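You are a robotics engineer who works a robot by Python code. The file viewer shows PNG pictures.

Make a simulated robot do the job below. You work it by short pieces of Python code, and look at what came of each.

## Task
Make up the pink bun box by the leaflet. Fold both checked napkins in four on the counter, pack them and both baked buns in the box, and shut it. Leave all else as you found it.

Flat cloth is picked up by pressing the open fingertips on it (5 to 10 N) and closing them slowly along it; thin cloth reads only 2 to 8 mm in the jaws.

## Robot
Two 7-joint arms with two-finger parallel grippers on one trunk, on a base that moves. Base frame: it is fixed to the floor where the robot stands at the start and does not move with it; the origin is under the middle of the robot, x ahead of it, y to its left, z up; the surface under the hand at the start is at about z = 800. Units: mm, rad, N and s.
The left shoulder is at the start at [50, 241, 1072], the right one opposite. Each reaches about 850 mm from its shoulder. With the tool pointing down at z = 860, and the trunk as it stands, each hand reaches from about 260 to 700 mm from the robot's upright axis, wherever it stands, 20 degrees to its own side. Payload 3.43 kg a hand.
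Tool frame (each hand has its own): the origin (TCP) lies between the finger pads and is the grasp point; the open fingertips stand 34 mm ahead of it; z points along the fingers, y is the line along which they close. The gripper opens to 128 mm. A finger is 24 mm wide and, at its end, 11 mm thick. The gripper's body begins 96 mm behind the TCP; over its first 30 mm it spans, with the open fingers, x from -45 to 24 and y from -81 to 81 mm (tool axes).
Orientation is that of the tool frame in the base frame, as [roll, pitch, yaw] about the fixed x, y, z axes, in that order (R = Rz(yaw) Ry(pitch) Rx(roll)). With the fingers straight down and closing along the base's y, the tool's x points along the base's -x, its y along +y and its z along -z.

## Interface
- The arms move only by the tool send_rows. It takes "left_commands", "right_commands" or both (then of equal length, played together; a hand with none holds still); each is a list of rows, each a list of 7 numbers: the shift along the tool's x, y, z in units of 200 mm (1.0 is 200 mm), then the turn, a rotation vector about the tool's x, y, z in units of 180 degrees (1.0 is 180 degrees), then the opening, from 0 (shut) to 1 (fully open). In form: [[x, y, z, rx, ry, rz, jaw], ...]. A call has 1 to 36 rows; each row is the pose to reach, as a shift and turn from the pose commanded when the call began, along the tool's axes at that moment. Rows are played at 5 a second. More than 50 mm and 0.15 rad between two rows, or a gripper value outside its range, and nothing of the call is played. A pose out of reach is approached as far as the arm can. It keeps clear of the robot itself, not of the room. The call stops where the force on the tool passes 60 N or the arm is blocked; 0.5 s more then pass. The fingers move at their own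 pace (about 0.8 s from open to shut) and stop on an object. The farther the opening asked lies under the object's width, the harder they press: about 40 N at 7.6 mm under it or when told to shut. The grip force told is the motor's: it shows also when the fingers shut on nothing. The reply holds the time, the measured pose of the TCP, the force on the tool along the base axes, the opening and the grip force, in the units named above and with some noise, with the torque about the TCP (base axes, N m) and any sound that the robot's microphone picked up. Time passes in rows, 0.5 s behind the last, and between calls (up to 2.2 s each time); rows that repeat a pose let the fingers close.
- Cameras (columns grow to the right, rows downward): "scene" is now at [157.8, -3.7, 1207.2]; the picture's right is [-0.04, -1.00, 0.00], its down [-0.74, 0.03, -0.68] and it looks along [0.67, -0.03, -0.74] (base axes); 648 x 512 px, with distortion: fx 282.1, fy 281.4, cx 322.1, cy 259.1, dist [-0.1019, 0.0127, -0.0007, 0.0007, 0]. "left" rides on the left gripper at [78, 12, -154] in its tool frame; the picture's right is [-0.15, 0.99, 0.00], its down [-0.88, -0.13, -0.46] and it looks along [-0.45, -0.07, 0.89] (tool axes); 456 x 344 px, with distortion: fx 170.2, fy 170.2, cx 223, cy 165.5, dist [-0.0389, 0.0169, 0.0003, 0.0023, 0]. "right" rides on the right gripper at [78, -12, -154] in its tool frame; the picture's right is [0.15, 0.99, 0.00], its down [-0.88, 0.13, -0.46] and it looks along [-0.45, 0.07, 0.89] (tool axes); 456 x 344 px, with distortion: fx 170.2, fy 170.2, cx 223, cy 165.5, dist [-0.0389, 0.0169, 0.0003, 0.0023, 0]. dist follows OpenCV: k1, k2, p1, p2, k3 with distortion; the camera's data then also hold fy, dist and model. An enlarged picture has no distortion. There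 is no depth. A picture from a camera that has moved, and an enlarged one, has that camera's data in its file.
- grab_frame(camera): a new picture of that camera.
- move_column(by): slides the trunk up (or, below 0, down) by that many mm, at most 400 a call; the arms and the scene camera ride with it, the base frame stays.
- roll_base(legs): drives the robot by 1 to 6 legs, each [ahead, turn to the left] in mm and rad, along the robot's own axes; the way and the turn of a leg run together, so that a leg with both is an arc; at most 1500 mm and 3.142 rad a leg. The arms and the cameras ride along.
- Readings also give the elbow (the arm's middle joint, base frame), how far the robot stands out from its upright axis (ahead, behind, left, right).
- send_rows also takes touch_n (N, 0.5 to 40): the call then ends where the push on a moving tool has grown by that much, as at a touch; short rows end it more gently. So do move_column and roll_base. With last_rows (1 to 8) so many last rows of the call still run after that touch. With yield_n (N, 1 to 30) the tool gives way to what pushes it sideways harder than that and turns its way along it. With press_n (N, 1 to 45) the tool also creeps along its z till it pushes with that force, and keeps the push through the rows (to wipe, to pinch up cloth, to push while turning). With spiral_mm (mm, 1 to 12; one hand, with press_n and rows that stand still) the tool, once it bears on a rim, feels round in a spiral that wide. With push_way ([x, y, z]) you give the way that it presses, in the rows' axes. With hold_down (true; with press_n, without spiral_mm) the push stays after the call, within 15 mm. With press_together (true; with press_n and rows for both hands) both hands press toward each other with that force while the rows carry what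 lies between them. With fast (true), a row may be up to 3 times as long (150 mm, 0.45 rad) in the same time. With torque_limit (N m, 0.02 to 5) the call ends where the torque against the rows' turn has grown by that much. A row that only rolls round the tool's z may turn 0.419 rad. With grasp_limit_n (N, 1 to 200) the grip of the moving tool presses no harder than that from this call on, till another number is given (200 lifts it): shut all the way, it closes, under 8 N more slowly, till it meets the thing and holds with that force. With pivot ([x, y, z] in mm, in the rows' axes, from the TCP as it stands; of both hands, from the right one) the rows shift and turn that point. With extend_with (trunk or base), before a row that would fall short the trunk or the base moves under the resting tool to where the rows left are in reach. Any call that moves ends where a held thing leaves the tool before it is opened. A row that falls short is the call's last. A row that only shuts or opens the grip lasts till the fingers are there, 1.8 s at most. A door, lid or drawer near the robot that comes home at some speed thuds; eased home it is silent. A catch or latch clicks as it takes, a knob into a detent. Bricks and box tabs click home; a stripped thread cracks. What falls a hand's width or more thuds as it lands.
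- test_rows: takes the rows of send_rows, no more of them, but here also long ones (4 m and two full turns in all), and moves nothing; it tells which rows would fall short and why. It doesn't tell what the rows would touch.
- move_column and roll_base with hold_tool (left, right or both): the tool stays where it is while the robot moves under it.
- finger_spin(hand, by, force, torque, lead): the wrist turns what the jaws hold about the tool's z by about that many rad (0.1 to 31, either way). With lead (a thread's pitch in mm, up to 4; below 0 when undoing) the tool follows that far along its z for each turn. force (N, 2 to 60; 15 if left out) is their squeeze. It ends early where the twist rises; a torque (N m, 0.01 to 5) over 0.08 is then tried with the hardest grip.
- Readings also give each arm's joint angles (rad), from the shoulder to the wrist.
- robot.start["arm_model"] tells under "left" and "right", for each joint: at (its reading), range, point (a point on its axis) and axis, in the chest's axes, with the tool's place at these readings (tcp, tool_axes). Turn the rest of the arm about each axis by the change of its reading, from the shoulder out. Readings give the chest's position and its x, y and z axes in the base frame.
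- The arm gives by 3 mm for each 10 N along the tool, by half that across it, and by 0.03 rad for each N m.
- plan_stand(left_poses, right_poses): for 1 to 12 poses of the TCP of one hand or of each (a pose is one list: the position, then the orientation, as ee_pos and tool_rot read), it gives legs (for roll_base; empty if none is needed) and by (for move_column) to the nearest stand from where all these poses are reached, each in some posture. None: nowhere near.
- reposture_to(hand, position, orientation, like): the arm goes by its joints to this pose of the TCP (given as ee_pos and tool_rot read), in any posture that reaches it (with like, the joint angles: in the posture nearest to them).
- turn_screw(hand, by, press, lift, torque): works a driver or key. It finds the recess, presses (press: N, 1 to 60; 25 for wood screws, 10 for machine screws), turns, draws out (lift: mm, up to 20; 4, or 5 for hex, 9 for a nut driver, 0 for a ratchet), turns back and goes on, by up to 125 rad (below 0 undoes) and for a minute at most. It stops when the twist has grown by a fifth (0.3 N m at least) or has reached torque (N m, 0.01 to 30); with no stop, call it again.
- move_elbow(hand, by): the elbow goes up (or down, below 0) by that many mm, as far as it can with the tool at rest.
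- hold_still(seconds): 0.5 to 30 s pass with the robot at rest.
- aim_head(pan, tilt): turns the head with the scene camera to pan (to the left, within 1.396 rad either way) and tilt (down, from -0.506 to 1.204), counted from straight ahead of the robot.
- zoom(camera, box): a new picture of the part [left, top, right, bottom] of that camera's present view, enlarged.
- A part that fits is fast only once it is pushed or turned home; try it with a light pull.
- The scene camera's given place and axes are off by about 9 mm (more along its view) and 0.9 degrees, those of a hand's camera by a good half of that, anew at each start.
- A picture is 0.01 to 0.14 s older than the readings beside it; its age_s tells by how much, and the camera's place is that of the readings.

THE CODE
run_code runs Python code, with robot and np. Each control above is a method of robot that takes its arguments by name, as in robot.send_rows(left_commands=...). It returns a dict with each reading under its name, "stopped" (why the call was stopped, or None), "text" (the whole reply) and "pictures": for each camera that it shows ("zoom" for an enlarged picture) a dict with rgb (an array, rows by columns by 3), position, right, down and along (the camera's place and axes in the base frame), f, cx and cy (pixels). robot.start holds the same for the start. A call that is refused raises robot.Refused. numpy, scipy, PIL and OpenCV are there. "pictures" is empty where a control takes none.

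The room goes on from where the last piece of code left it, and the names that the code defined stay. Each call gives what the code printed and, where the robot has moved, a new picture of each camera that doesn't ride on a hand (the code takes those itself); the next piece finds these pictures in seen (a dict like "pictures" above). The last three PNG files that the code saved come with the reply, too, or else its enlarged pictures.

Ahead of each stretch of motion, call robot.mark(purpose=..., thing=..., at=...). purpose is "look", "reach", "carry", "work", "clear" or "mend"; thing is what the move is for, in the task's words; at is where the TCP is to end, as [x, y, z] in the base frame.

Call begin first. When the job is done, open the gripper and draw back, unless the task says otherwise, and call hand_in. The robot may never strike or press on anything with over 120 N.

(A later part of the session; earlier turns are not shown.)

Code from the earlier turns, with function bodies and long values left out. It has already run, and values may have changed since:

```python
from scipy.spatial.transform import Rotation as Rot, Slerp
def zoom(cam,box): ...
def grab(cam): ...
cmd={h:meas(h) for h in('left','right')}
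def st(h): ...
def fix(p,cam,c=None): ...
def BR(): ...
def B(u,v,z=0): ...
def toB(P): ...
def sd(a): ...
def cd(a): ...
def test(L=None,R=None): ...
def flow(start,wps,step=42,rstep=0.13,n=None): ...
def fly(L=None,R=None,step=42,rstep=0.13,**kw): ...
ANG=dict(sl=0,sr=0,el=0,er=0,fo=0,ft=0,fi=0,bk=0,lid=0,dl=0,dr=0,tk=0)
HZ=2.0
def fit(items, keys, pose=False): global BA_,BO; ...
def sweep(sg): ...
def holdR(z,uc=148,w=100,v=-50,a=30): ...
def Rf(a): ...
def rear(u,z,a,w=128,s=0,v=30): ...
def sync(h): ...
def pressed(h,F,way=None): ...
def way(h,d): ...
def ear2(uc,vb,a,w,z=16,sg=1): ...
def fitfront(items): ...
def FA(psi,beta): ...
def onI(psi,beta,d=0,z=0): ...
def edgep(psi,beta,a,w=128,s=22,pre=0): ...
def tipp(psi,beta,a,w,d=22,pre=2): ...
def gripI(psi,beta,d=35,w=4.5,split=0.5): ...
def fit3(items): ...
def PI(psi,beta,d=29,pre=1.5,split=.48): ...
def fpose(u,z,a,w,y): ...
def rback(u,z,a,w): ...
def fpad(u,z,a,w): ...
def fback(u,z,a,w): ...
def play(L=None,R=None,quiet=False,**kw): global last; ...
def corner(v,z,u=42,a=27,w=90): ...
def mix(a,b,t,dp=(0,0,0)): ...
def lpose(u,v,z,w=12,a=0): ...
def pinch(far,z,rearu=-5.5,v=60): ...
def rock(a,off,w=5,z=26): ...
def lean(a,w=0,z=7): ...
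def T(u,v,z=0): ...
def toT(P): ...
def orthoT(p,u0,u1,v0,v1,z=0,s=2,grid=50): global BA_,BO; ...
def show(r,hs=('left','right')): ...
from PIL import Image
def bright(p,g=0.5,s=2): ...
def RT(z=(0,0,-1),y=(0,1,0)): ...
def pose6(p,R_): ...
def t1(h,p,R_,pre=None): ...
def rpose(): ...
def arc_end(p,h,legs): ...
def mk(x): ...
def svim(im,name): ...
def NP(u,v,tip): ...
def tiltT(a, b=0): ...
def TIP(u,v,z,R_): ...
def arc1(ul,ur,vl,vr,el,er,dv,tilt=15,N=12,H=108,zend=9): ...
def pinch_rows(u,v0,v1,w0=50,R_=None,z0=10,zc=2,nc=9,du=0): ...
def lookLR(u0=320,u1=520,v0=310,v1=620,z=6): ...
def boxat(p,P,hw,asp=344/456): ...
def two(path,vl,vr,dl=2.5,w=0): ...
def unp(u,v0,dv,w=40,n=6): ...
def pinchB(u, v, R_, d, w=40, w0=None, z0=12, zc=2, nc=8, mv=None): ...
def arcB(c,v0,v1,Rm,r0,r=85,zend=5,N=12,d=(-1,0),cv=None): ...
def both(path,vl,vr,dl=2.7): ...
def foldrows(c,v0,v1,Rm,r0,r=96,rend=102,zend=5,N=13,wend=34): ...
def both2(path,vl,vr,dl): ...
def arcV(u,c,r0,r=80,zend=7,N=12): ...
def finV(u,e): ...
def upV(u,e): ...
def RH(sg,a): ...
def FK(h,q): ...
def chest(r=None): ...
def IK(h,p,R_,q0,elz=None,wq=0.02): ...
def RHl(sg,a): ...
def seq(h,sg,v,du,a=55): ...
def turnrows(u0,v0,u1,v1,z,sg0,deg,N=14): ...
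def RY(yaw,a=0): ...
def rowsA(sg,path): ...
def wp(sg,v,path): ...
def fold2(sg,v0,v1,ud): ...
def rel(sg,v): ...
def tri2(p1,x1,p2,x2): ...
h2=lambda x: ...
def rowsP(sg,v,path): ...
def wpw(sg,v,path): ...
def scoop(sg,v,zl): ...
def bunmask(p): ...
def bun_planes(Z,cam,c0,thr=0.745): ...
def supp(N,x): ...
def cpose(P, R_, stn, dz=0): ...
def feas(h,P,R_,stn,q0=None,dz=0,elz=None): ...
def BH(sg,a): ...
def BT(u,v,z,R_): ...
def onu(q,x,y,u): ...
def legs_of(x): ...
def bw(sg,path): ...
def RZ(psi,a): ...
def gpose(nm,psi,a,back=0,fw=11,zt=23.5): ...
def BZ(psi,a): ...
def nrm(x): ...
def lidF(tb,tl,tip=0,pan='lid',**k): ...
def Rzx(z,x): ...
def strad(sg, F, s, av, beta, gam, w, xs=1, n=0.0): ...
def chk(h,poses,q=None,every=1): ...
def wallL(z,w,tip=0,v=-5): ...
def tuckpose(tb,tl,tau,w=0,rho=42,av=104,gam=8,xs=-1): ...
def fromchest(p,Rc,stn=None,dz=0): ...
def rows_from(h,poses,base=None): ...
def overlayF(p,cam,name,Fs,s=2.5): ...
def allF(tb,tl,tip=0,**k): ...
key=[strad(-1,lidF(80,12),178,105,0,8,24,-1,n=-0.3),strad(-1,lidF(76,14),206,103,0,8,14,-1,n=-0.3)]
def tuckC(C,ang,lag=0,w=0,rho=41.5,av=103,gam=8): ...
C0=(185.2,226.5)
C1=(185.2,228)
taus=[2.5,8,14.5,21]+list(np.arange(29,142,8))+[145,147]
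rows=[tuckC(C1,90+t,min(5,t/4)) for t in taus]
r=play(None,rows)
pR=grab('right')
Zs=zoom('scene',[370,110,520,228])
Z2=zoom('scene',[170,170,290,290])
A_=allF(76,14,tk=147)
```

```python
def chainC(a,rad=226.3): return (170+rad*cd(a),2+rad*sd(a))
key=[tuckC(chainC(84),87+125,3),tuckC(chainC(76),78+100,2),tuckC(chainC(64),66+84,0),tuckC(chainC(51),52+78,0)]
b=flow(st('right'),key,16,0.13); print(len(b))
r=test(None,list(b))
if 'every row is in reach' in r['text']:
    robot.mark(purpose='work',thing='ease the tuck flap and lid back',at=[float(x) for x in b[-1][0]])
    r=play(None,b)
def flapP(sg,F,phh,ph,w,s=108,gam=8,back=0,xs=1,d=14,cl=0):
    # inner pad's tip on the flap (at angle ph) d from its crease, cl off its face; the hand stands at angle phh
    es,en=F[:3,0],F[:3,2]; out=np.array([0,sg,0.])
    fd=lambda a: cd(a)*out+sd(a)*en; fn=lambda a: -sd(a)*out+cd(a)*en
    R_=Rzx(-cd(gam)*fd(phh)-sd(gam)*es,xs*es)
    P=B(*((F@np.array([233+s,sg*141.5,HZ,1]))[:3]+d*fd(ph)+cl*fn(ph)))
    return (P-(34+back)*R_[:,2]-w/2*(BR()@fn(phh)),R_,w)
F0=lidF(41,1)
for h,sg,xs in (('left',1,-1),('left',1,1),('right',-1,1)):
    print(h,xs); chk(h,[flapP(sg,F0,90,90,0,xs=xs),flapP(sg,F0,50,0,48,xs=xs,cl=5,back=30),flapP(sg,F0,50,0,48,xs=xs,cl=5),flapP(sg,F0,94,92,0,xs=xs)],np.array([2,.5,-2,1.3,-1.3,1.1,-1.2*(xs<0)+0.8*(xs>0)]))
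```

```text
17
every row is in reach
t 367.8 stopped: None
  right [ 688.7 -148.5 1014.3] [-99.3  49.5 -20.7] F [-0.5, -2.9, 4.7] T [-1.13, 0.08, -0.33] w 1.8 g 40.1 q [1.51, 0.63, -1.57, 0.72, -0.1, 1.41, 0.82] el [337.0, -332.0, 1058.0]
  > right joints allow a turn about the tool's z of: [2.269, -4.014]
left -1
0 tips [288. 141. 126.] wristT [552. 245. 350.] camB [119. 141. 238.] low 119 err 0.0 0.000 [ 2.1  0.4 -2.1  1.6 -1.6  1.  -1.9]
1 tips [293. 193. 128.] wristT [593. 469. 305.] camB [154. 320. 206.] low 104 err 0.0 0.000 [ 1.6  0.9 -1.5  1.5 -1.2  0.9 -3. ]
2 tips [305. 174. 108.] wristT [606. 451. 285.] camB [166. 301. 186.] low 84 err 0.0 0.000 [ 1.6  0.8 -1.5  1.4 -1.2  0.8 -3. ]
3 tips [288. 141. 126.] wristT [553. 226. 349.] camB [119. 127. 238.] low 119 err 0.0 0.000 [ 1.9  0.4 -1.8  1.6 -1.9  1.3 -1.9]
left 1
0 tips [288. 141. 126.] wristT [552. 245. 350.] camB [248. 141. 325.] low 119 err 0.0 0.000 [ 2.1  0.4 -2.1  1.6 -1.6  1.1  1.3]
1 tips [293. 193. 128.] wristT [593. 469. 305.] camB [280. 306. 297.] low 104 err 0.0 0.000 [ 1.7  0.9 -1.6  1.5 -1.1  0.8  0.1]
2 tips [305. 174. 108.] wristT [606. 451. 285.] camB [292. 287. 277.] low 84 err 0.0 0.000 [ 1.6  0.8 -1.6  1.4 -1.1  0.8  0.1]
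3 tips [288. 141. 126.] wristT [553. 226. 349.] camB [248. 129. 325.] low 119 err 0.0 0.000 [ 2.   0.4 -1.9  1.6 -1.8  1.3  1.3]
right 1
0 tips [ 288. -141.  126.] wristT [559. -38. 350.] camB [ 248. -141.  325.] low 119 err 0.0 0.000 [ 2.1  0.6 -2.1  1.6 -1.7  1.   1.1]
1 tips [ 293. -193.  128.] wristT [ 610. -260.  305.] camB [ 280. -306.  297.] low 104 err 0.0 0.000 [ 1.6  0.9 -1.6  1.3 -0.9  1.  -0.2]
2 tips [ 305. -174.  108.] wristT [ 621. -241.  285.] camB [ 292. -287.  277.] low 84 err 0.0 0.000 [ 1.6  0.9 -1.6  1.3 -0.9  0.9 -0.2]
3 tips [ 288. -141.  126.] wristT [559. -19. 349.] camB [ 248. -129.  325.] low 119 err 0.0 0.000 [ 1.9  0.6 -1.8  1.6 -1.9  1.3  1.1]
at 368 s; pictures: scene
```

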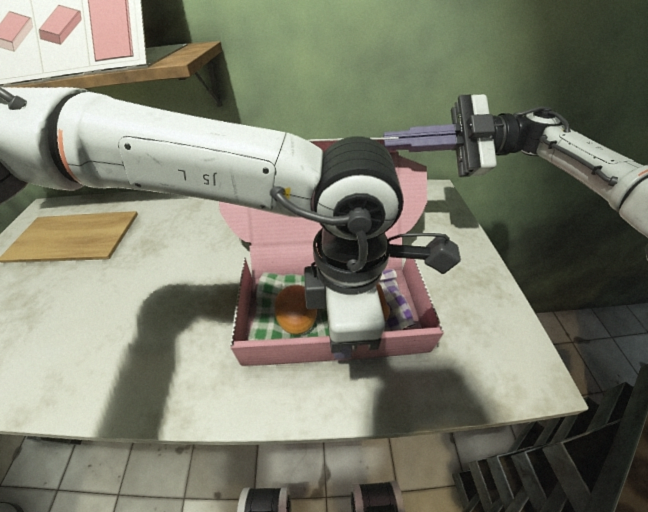

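```python
pS=grab('scene'); Zsh=zoom('scene',[140,20,240,99]); 
im=Image.new('RGB',(1296+700,1024)); im.paste(bright(Zsh,0.7,2),(0,0)); im.paste(bright(pR,0.7,5).crop((1100,0,1800,500)),(1296,0)); im.save('z.png')
```

```text
at 368 s; pictures: z.png
```

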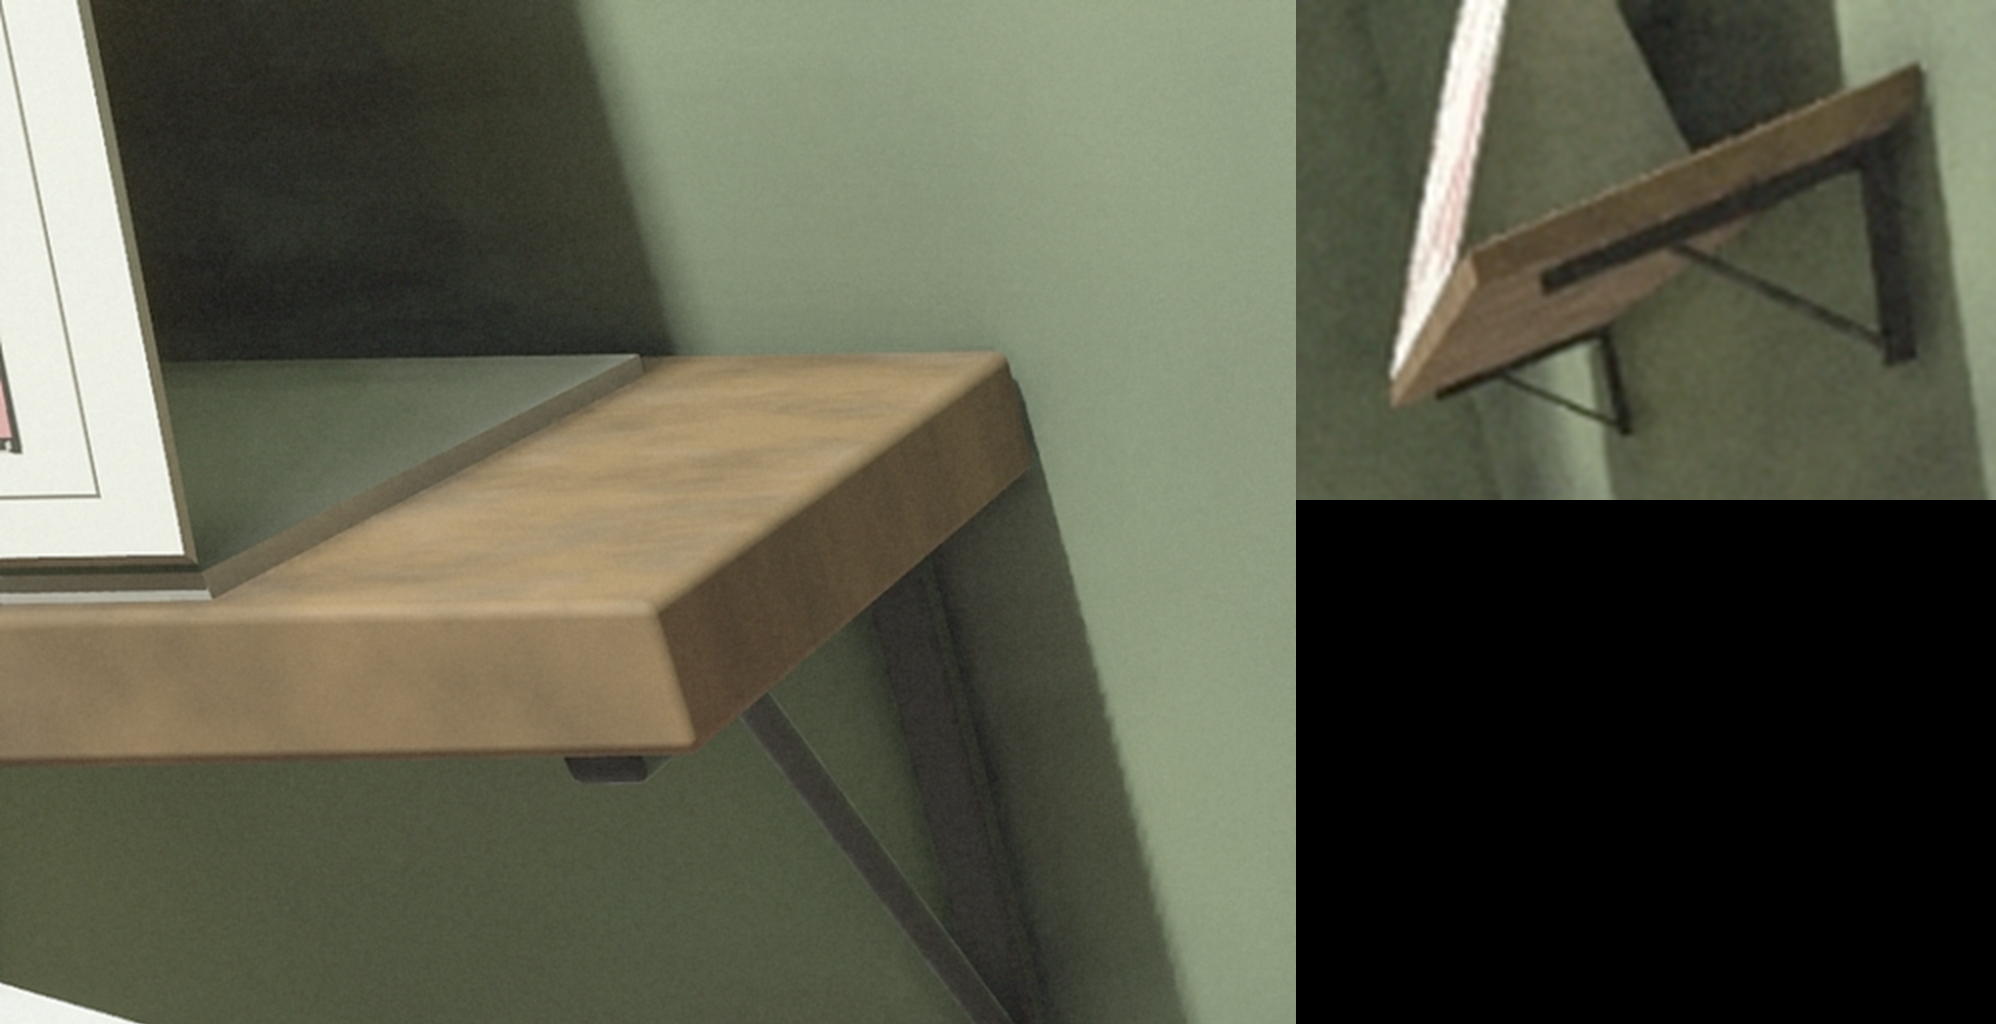

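```python
Pc,e=tri2(fix(Zsh,'scene'),(696/2,750/2),fix(pR,'right'),(1283/5,280/5)); print('shelf lower front corner',toT(Pc),e); SH=toT(Pc)
def shelfgap(p,R_):
    pts=[(x,y,z) for x in(-45,24) for y in(-81,0,81) for z in(-96,-160)]+[(78+a,12+b,-154+c) for a in(-22,22) for b in(-22,22) for c in(-40,8)]+[(a,b,c) for a in(-50,50) for b in(-50,50) for c in(-200,-290)]
    g=1e9
    for c in pts:
        P=toT(p+R_@np.array(c,float)); d=np.array([max(SH[0]-P[0],0),max(SH[1]-P[1],0),max(SH[2]-P[2],0)]); g=min(g,np.linalg.norm(d))
    return g
GAM=-6
soL=flapP(1,F0,50,0,50,gam=GAM,cl=5,back=36); soR=flapP(-1,F0,50,0,50,gam=GAM,cl=5,back=36)
p,R_=cmd['right']
r1=(p,R_,18); r2=(p-48*R_[:,2],R_,26)
sl=Slerp([0,1],Rot.from_matrix([R_,soR[1]])); Rm=sl(0.4).as_matrix()
bR=[r1]+flow(r1,[r2,(BT(275,-215,178,Rm),Rm,42),soR],22,0.12)
l1=wallL(32,28); l2=wallL(92,30)
sl=Slerp([0,1],Rot.from_matrix([l2[1],soL[1]])); Rm=sl(0.3).as_matrix(); Rm2=sl(0.75).as_matrix()
aL=[wallL(32,0),l1,l1]+flow(l1,[l2,(BT(70,110,135,Rm),Rm,40),(BT(215,200,150,Rm2),Rm2,50),soL],36,0.13)
n=max(len(aL),len(bR)); bR=[r1]+flow(r1,[r2,(BT(275,-215,178,Slerp([0,1],Rot.from_matrix([R_,soR[1]]))(0.4).as_matrix()),Slerp([0,1],Rot.from_matrix([R_,soR[1]]))(0.4).as_matrix(),42),soR],22,0.12,n-1)
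print(len(aL),len(bR),'shelf gap',min(shelfgap(p,R_) for p,R_,w in aL),shelfgap(*flapP(1,F0,50,0,50,gam=GAM,cl=5)[:2]),shelfgap(*flapP(1,F0,75,60,20,gam=GAM)[:2]))
q=chk('left',aL,None,4); q=chk('right',bR,None,4)
r=test(list(aL),list(bR))
```

```text
shelf lower front corner [709.4 305.6 322.7] 0.8575918424752367
19 19 shelf gap 59.318685651541074 57.733872598395024 66.72829074835875
0 tips [ 2. -5. 32.] wristT [420.  96. 302.] camB [  2. -83. 220.] low 32 err 0.0 0.000 [ 1.9  0.1 -1.8  1.8 -1.3  1.4  0.1]
4 tips [ 2. -5. 89.] wristT [420.  96. 359.] camB [  2. -83. 277.] low 89 err 0.0 0.000 [ 1.9  0.1 -1.7  1.8 -1.2  1.4  0.1]
8 tips [ 63. 102. 134.] wristT [457. 283. 391.] camB [ 73.  87. 336.] low 129 err 0.0 0.000 [ 1.9  0.7 -1.6  2.  -1.2  1.3  0.1]
12 tips [160. 179. 145.] wristT [502. 428. 361.] camB [157. 236. 341.] low 132 err 0.0 0.000 [ 1.8  1.1 -1.6  1.9 -1.2  1.1 -0. ]
16 tips [255. 202. 141.] wristT [530. 479. 297.] camB [215. 315. 306.] low 118 err 0.0 0.000 [ 1.7  1.1 -1.6  1.8 -1.2  0.7  0.1]
0 tips [ 286. -103.  210.] wristT [ 689. -264.  239.] camB [ 319. -300.  171.] low 154 err 0.0 0.000 [ 1.5  0.6 -1.6  0.7 -0.1  1.4  0.8]
4 tips [ 279. -171.  210.] wristT [ 680. -329.  259.] camB [ 318. -370.  194.] low 158 err 0.0 0.000 [ 1.6  0.7 -1.6  0.5 -0.2  1.6  0.7]
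8 tips [ 275. -214.  182.] wristT [ 653. -353.  282.] camB [ 312. -407.  233.] low 150 err 0.0 0.000 [ 1.6  0.8 -1.6  0.7 -0.3  1.5  0.3]
12 tips [ 279. -217.  157.] wristT [ 616. -328.  290.] camB [ 289. -388.  265.] low 125 err 0.0 0.000 [ 1.6  1.  -1.6  1.1 -0.6  1.1  0. ]
16 tips [ 283. -207.  133.] wristT [ 569. -286.  272.] camB [ 246. -345.  277.] low 104 err 0.0 0.000 [ 1.6  1.1 -1.6  1.5 -0.8  0.8 -0.2]
every row is in reach
at 368 s; pictures: scene
```

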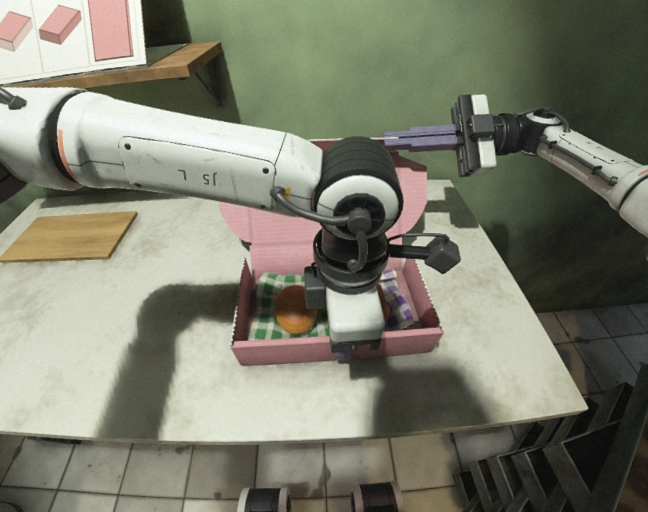

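```python
aL=aL[2:]; bR=[r1]+flow(r1,[r2,(BT(275,-215,178,Slerp([0,1],Rot.from_matrix([R_,soR[1]]))(0.4).as_matrix()),Slerp([0,1],Rot.from_matrix([R_,soR[1]]))(0.4).as_matrix(),42),soR],22,0.12,len(aL)-1) if np.allclose(R_,r1[1]) else bR
print(len(aL),len(bR))
robot.mark(purpose='reach',thing='side flaps of the lid',at=[float(x) for x in soL[0]])
r=play(aL,bR)
pL=grab('left');pR=grab('right'); Zs=zoom('scene',[180,120,480,380])
A_=allF(41,1,tk=77)
svim(np.hstack([overlayF(pL,'left',None,A_,2),overlayF(pR,'right',None,A_,2)]),'h.png'); overlayF(Zs,'scene','z.png',A_,2)
```

```text
17 17
t 372.6 stopped: None
  left [722.5 205.7 942.2] [136.1 -46.3  -3.2] F [0.8, 3.2, -0.4] T [-0.2, 0.08, -0.05] w 50.6 g 0.1 q [1.58, 1.09, -1.63, 1.76, -1.31, 0.49, 0.28] el [394.0, 586.0, 1075.0]
  right [ 657.2 -227.9  942. ] [-135.9  -46.5  -14.3] F [-0.2, -2.7, 0.7] T [-0.15, -0.05, 0.19] w 49.7 g 0.1 q [1.62, 1.15, -1.68, 1.59, -0.89, 0.59, -0.2] el [204.0, -418.0, 1079.1]
  > left joints allow a turn about the tool's z of: [3.316, -3.84]
  > right joints allow a turn about the tool's z of: [3.84, -2.967]
at 373 s; pictures: scene, h.png, z.png
```

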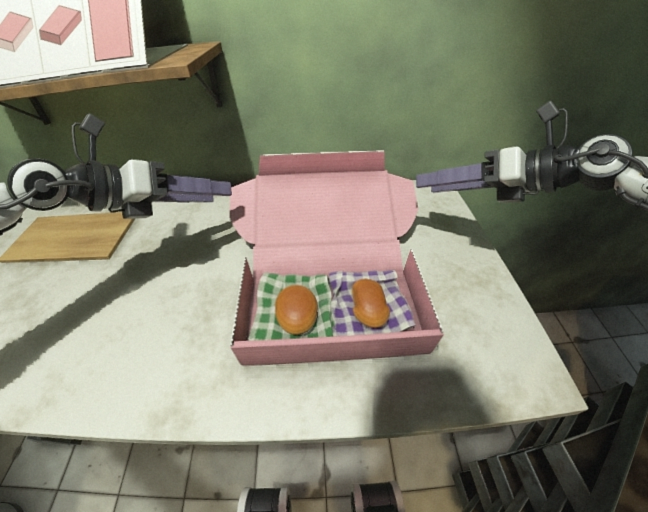

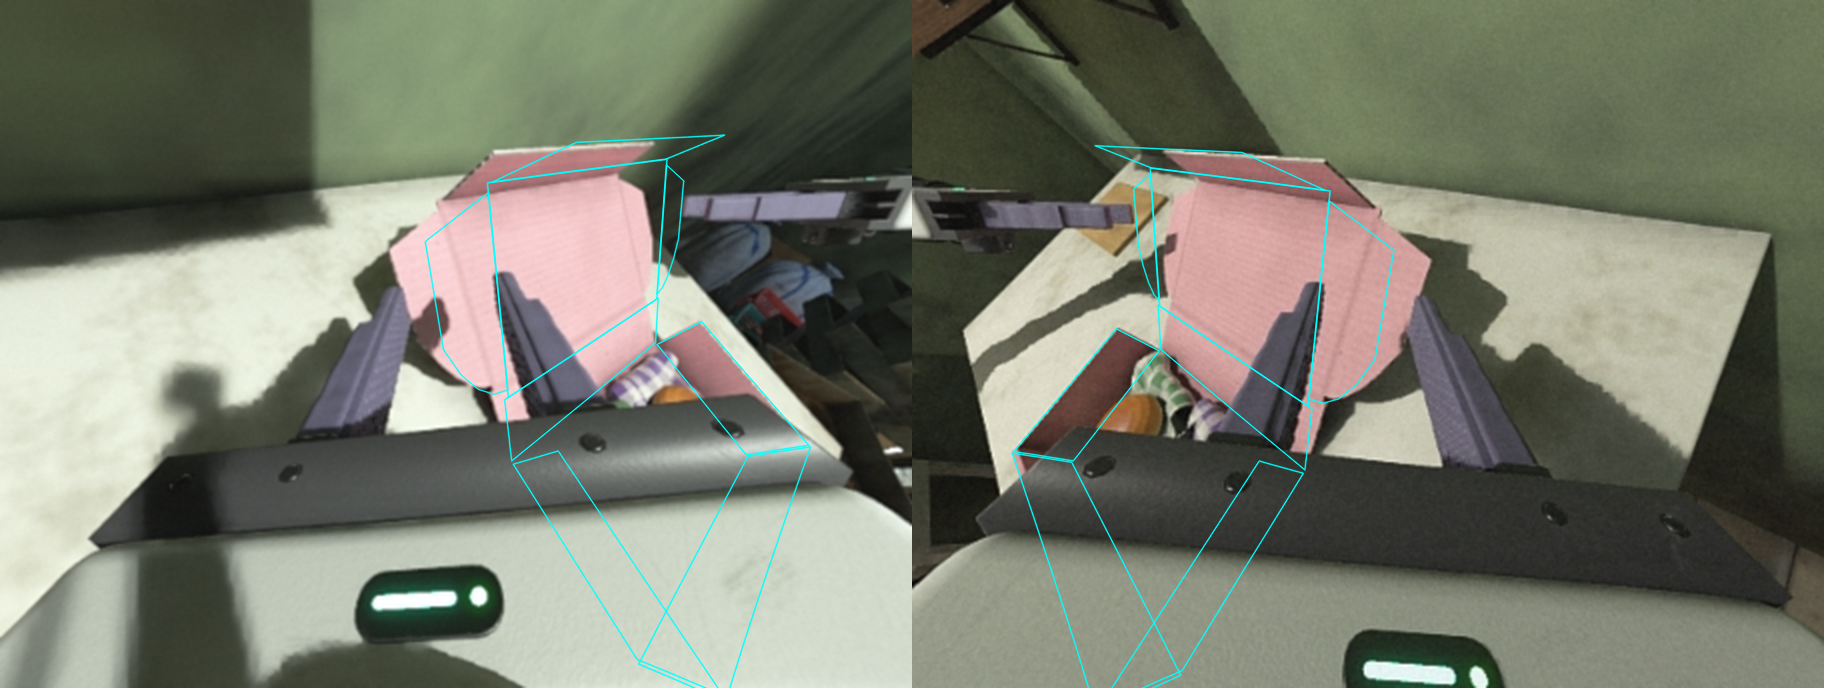

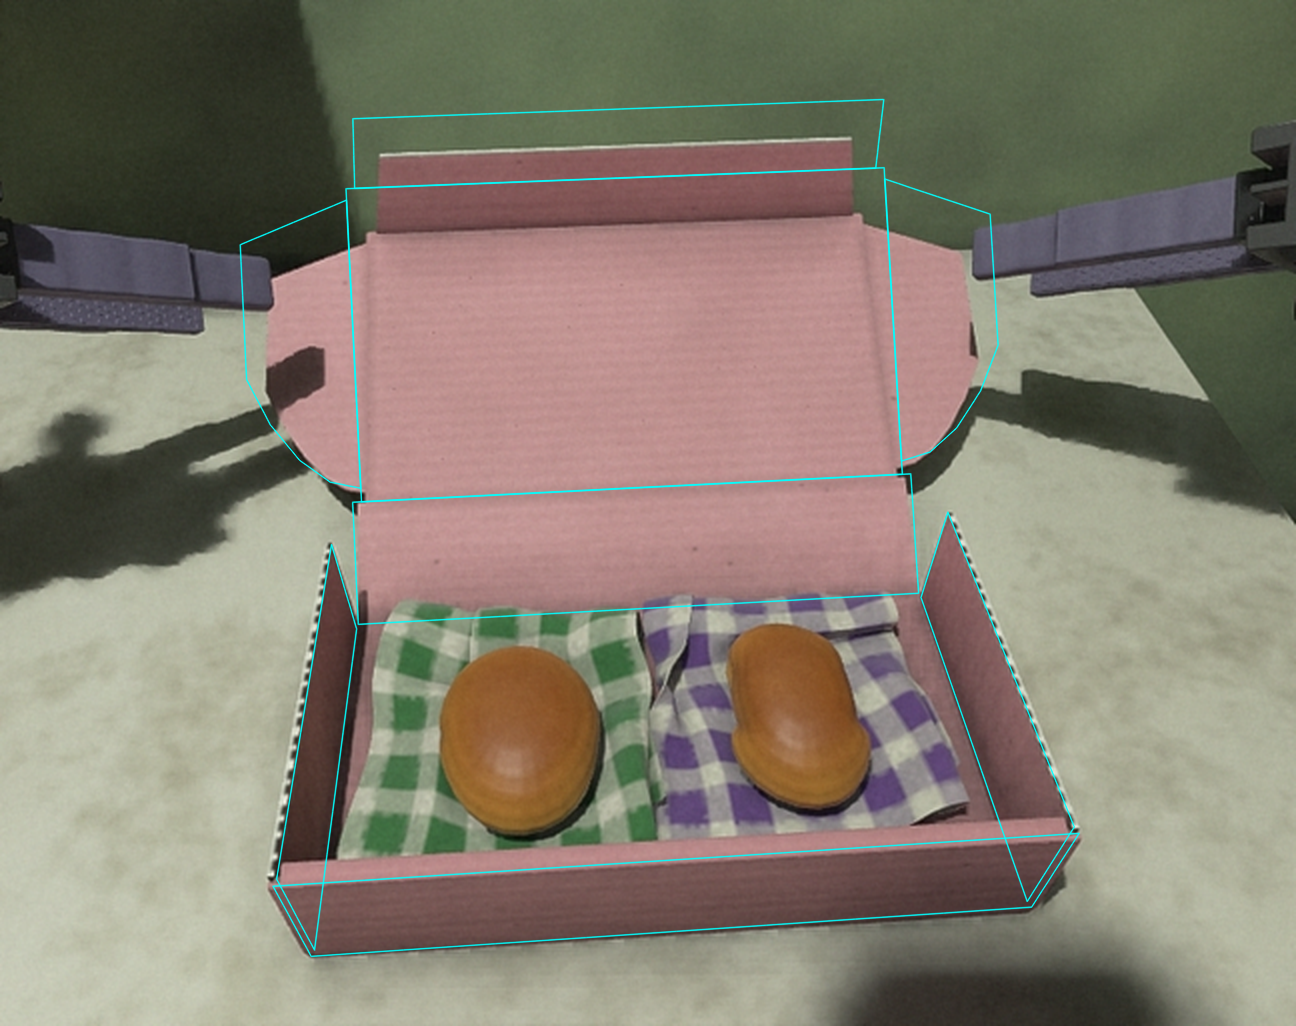

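```python
ANG.update(bk=32,lid=0,tk=75)
it=[(Zs,'scene',2,*x) for x in [('tk',451.5,126,381,155),('tk',451.5,-126,851,139),('lid',396,141.5,367,233),('lid',396,-141.5,861,214),('dl',299,197,266,392),('dr',299,-197,979,358),('dr',369,-197,964,253),('bk',233,-146,905,477),('sl',167,209.3,330,544),('sr',167,-209.3,950,513),('sl',0.5,209.3,272,878),('sr',0.5,-209.3,1075,828)]]
it+=[(pL,'left',2,*x) for x in [('tk',451.5,126,494,152),('tk',451.5,-126,654,143),('dl',369,197,391,246),('lid',396,141.5,438,203)]]
it+=[(pR,'right',2,*x) for x in [('tk',451.5,-126,413,160),('tk',451.5,126,252,151),('dr',369,-197,520,259)]]
fit(it,['bk','lid','tk','sl','sr'],pose=True)
A_=allF(ANG['bk'],ANG['lid']); svim(np.hstack([overlayF(pL,'left',None,A_,2),overlayF(pR,'right',None,A_,2)]),'h.png'); overlayF(Zs,'scene','z.png',A_,2)
```

```text
shift [ 0.7 -0.5] turn -0.22970539705135154 BO [429.9  27.2 800. ] -8.786369684765624
{'bk': 32.9, 'lid': -7.7, 'tk': 79.1, 'sl': 88.2, 'sr': 89.9} res mm [-0.6  0.9  0.9  0.4  2.5  1.9 -1.1  2.  -0.   0.8  0.9  2.2 -2.3  0.2  1.3 -0.6 -0.3 -0.9 -0.1 -0.9  0.1 -1.1  0.  -0.9 -0.2 -0.6  1.9 -1.4 -2.1  1.9 -0.2
 -1.7  0.4  0.3 -1.7 -0.9  0.6 -0.1]
at 373 s; pictures: h.png, z.png
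```

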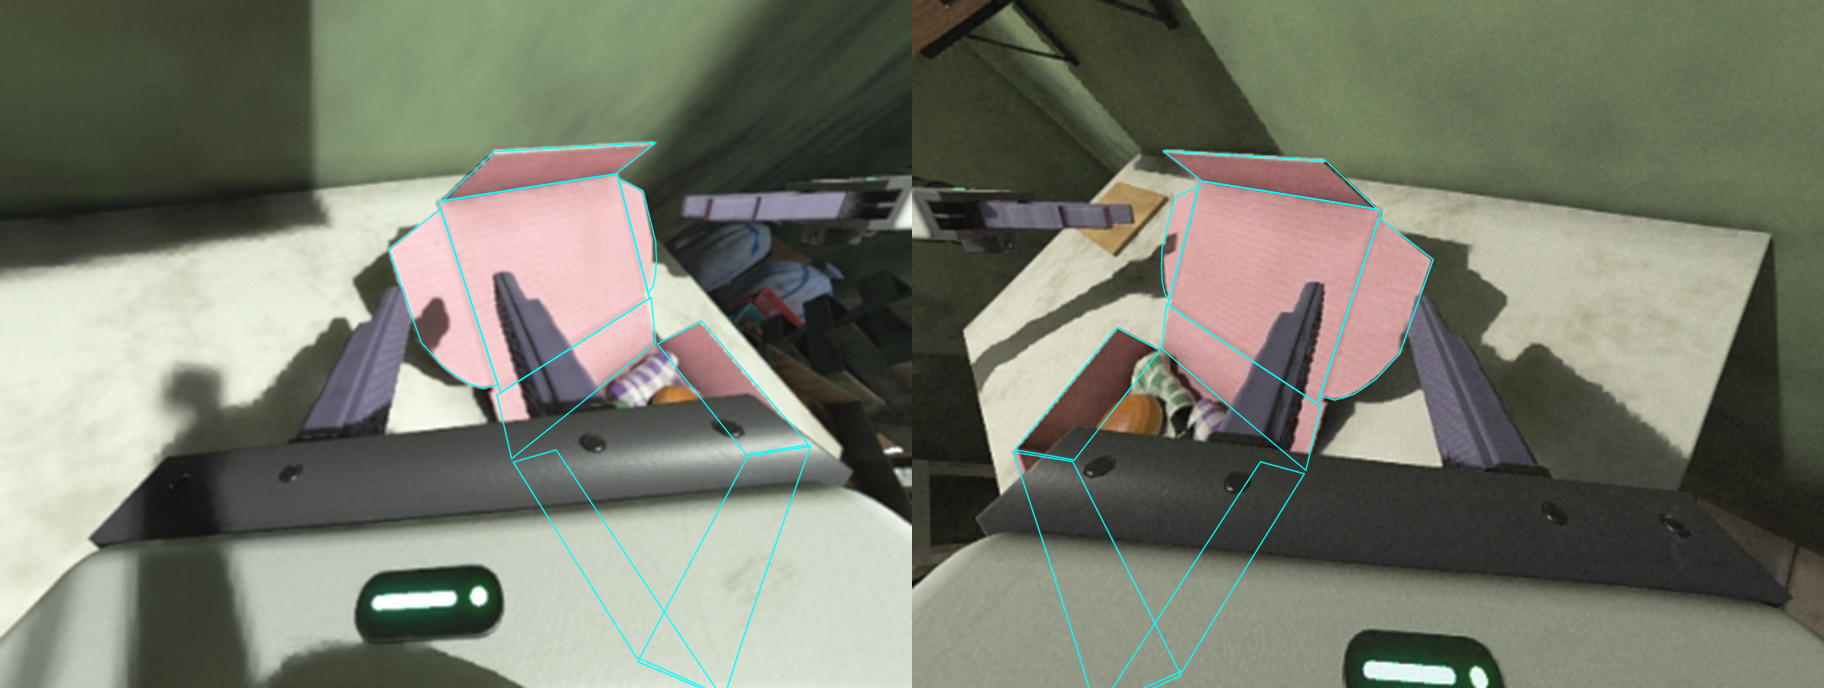

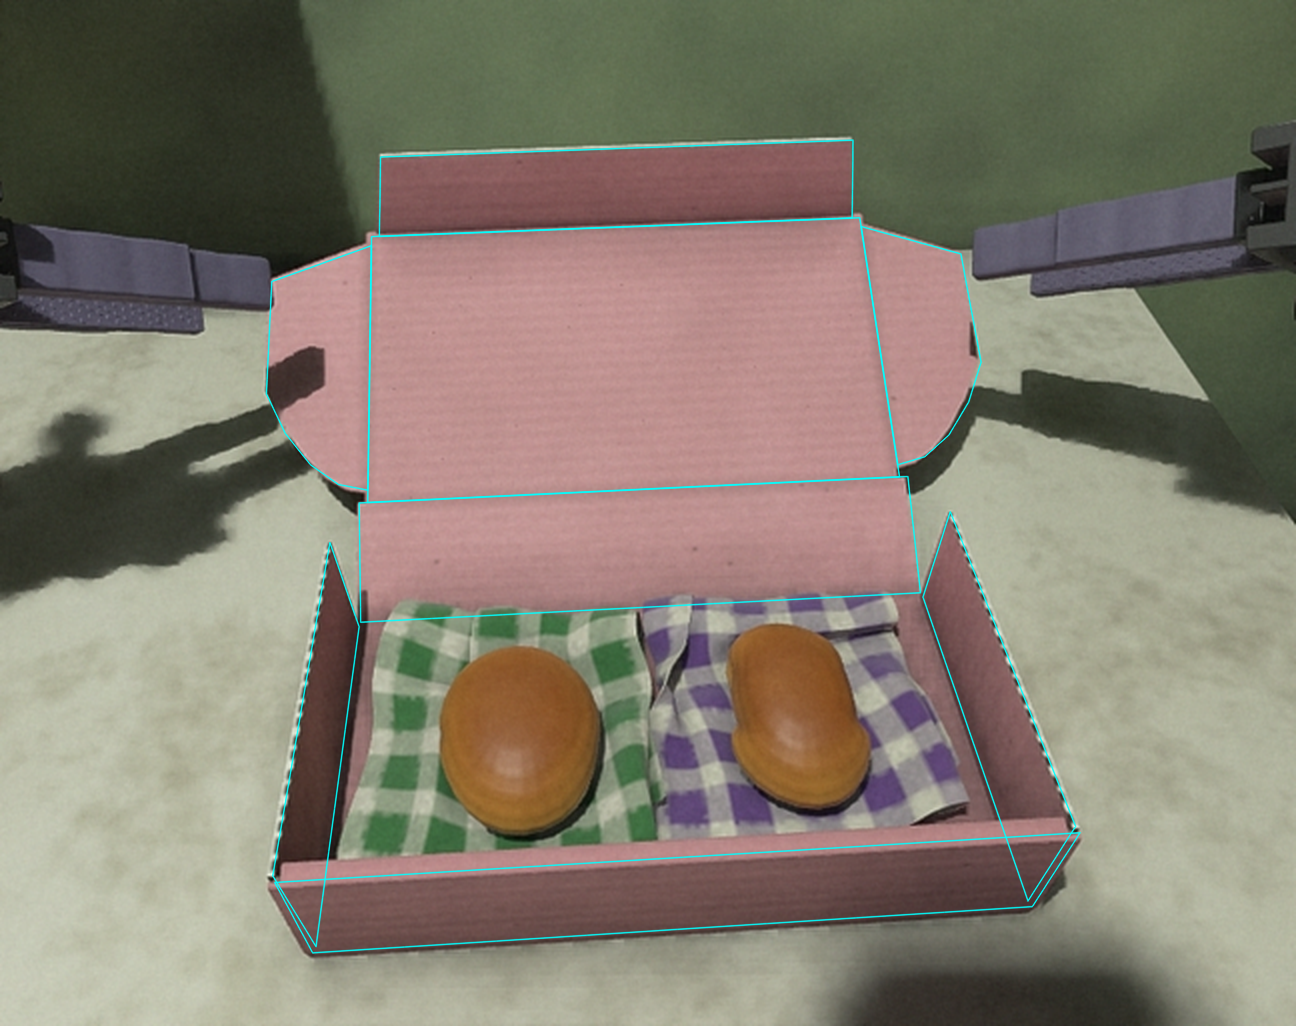

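```python
F0=lidF(33,-7.5); GAM=-14; SF=106
def rollrows(sg):
    h='left' if sg>0 else 'right'
    a=flow(st(h),[flapP(sg,F0,50,0,52,SF,GAM,back=26,cl=6),flapP(sg,F0,50,0,50,SF,GAM,cl=5)],16,0.08,8)
    for phh,ph,cl,ex in ((52,3,3,5),(56,12,1.5,2),(61,24,1,1),(66,36,1,1),(72,49,1,1),(78,62,1,1),(84,74,0.5,1),(89,84,0.5,0),(92,90,0,0)):
        a.append(flapP(sg,F0,phh,ph,41.5*sd(phh-ph)+3+cl+ex,SF,GAM,cl=cl))
    a.append(flapP(sg,F0,93,92,2.0,SF,GAM)); p,R_,w=a[-1]; a[-1]=(p,R_,0); a.append(a[-1])
    return a
aL=rollrows(1); bR=rollrows(-1)
print('shelf gap',min(shelfgap(p,R_) for p,R_,w in aL)); q=chk('left',aL,None,4); q=chk('right',bR,None,4)
r=test(list(aL),list(bR))
if 'every row is in reach' in r['text']:
    robot.mark(purpose='reach',thing='side flaps of the lid',at=[float(x) for x in aL[7][0]])
    r=play(aL[:8],bR[:8],grasp_limit_n=15)
    pL=grab('left');pR=grab('right'); A_=allF(33,-7.5)
    svim(np.hstack([overlayF(pL,'left',None,A_,2),overlayF(pR,'right',None,A_,2)]),'h.png')
```

```text
shelf gap 36.413583393089674
0 tips [286. 200. 120.] wristT [540. 474. 256.] camB [231. 325. 270.] low 93 err 0.0 0.000 [ 1.6  1.1 -1.6  1.7 -1.3  0.5  0.3]
4 tips [310. 191.  86.] wristT [577. 463. 239.] camB [271. 321. 238.] low 58 err 0.0 0.000 [ 1.6  0.9 -1.6  1.6 -1.2  0.6  0.3]
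8 tips [323. 172.  74.] wristT [587. 437. 232.] camB [281. 296. 230.] low 49 err 0.0 0.000 [ 1.6  0.9 -1.7  1.5 -1.3  0.5  0.5]
12 tips [315. 160.  89.] wristT [563. 344. 286.] camB [260. 222. 275.] low 76 err 0.0 0.000 [ 1.8  0.7 -1.8  1.7 -1.9  0.8  1.1]
16 tips [312. 144.  95.] wristT [557. 237. 303.] camB [253. 137. 289.] low 87 err 0.0 0.000 [ 1.9  0.4 -1.9  1.6 -2.   1.1  1.3]
0 tips [ 287. -196.  120.] wristT [ 556. -266.  256.] camB [ 233. -322.  270.] low 93 err 0.0 0.000 [ 1.6  1.1 -1.7  1.6 -0.9  0.6 -0.2]
4 tips [ 310. -191.   86.] wristT [ 590. -256.  239.] camB [ 271. -321.  238.] low 57 err 0.0 0.000 [ 1.6  1.  -1.7  1.4 -0.9  0.7 -0.1]
8 tips [ 323. -172.   74.] wristT [ 600. -230.  232.] camB [ 281. -296.  230.] low 49 err 0.0 0.000 [ 1.6  0.9 -1.8  1.4 -0.9  0.6 -0. ]
12 tips [ 315. -160.   89.] wristT [ 572. -138.  286.] camB [ 260. -222.  275.] low 76 err 0.0 0.000 [ 2.   0.8 -2.1  1.6 -1.6  0.6  0.8]
16 tips [ 312. -144.   95.] wristT [562. -32. 303.] camB [ 253. -137.  289.] low 87 err 0.0 0.000 [ 2.1  0.5 -2.2  1.6 -1.9  0.9  1.3]
every row is in reach
t 374.9 stopped: None
  left [761.3 174.4 890.5] [134.6 -35.9   1.9] F [0.9, 3.9, 0.2] T [-0.21, 0.1, -0.15] w 50.6 g 0.1 q [1.52, 0.88, -1.65, 1.51, -1.24, 0.52, 0.35] el [437.0, 539.0, 1062.0]
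  right [ 700.7 -212.1  891.1] [-134.1  -35.8  -20. ] F [1.5, -1.9, 2.3] T [-0.25, 0.35, 0.12] w 49.7 g 0.0 q [1.59, 0.95, -1.77, 1.38, -0.82, 0.6, -0.1] el [261.0, -393.0, 1075.0]
  > left joints allow a turn about the tool's z of: [3.316, -3.84]
  > right joints allow a turn about the tool's z of: [3.665, -2.967]
at 375 s; pictures: scene, h.png
```

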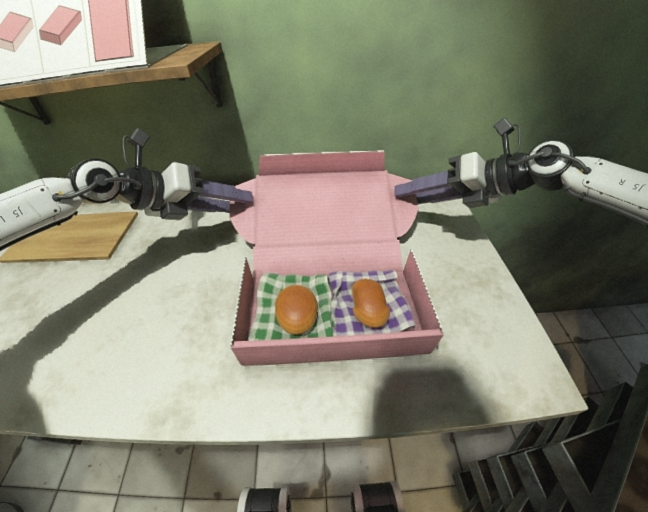

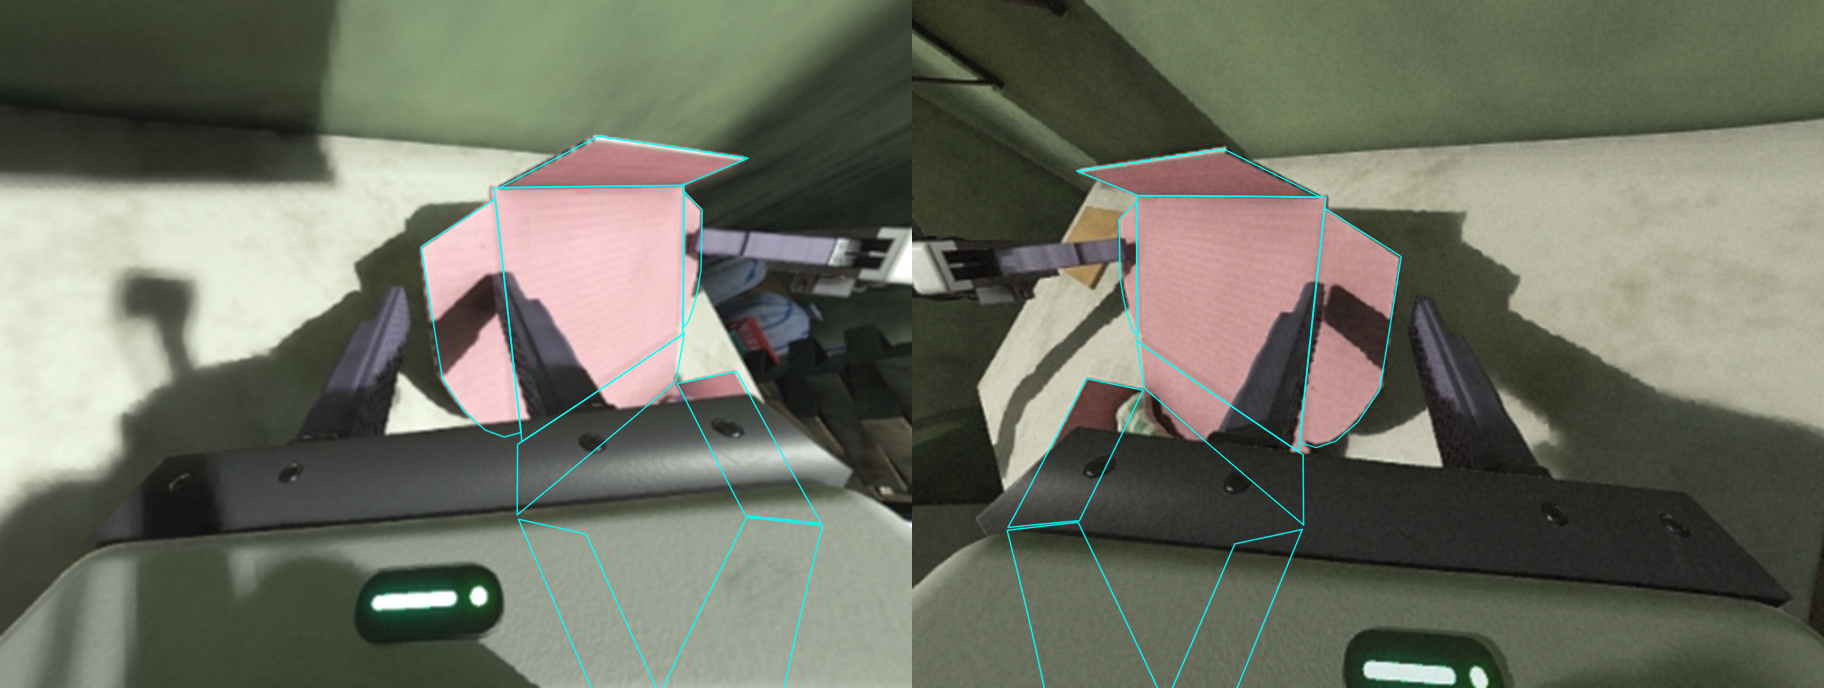

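```python
robot.mark(purpose='work',thing='fold in the side flaps of the lid',at=[float(x) for x in aL[-1][0]])
r=play(aL[8:],bR[8:])
pL=grab('left');pR=grab('right'); A_=allF(33,-7.5,dl=92,dr=92); Zs=zoom('scene',[190,120,470,341])
svim(np.hstack([overlayF(pL,'left',None,A_,2),overlayF(pR,'right',None,A_,2)]),'h.png'); overlayF(Zs,'scene','z.png',A_,2)
```

```text
t 377.7 stopped: None
  left [739.3 123.9 921.8] [-176.4  -39.9   -9.6] F [4.7, 6.2, -1.9] T [-0.26, 0.25, -0.26] w 19.1 g 1.5 q [1.94, 0.39, -1.99, 1.6, -1.94, 1.12, 1.37] el [479.0, 405.0, 1174.0]
  right [ 695.3 -156.3  921.6] [176.6 -39.6  -8. ] F [0.9, -4.6, 0.2] T [0.1, 0.15, -0.01] w 20.9 g 1.5 q [2.07, 0.52, -2.18, 1.66, -1.87, 0.94, 1.27] el [329.0, -304.0, 1197.0]
  > left joints allow a turn about the tool's z of: [4.363, -1.745]
  > right joints allow a turn about the tool's z of: [1.92, -4.363]
at 378 s; pictures: scene, h.png, z.png
```

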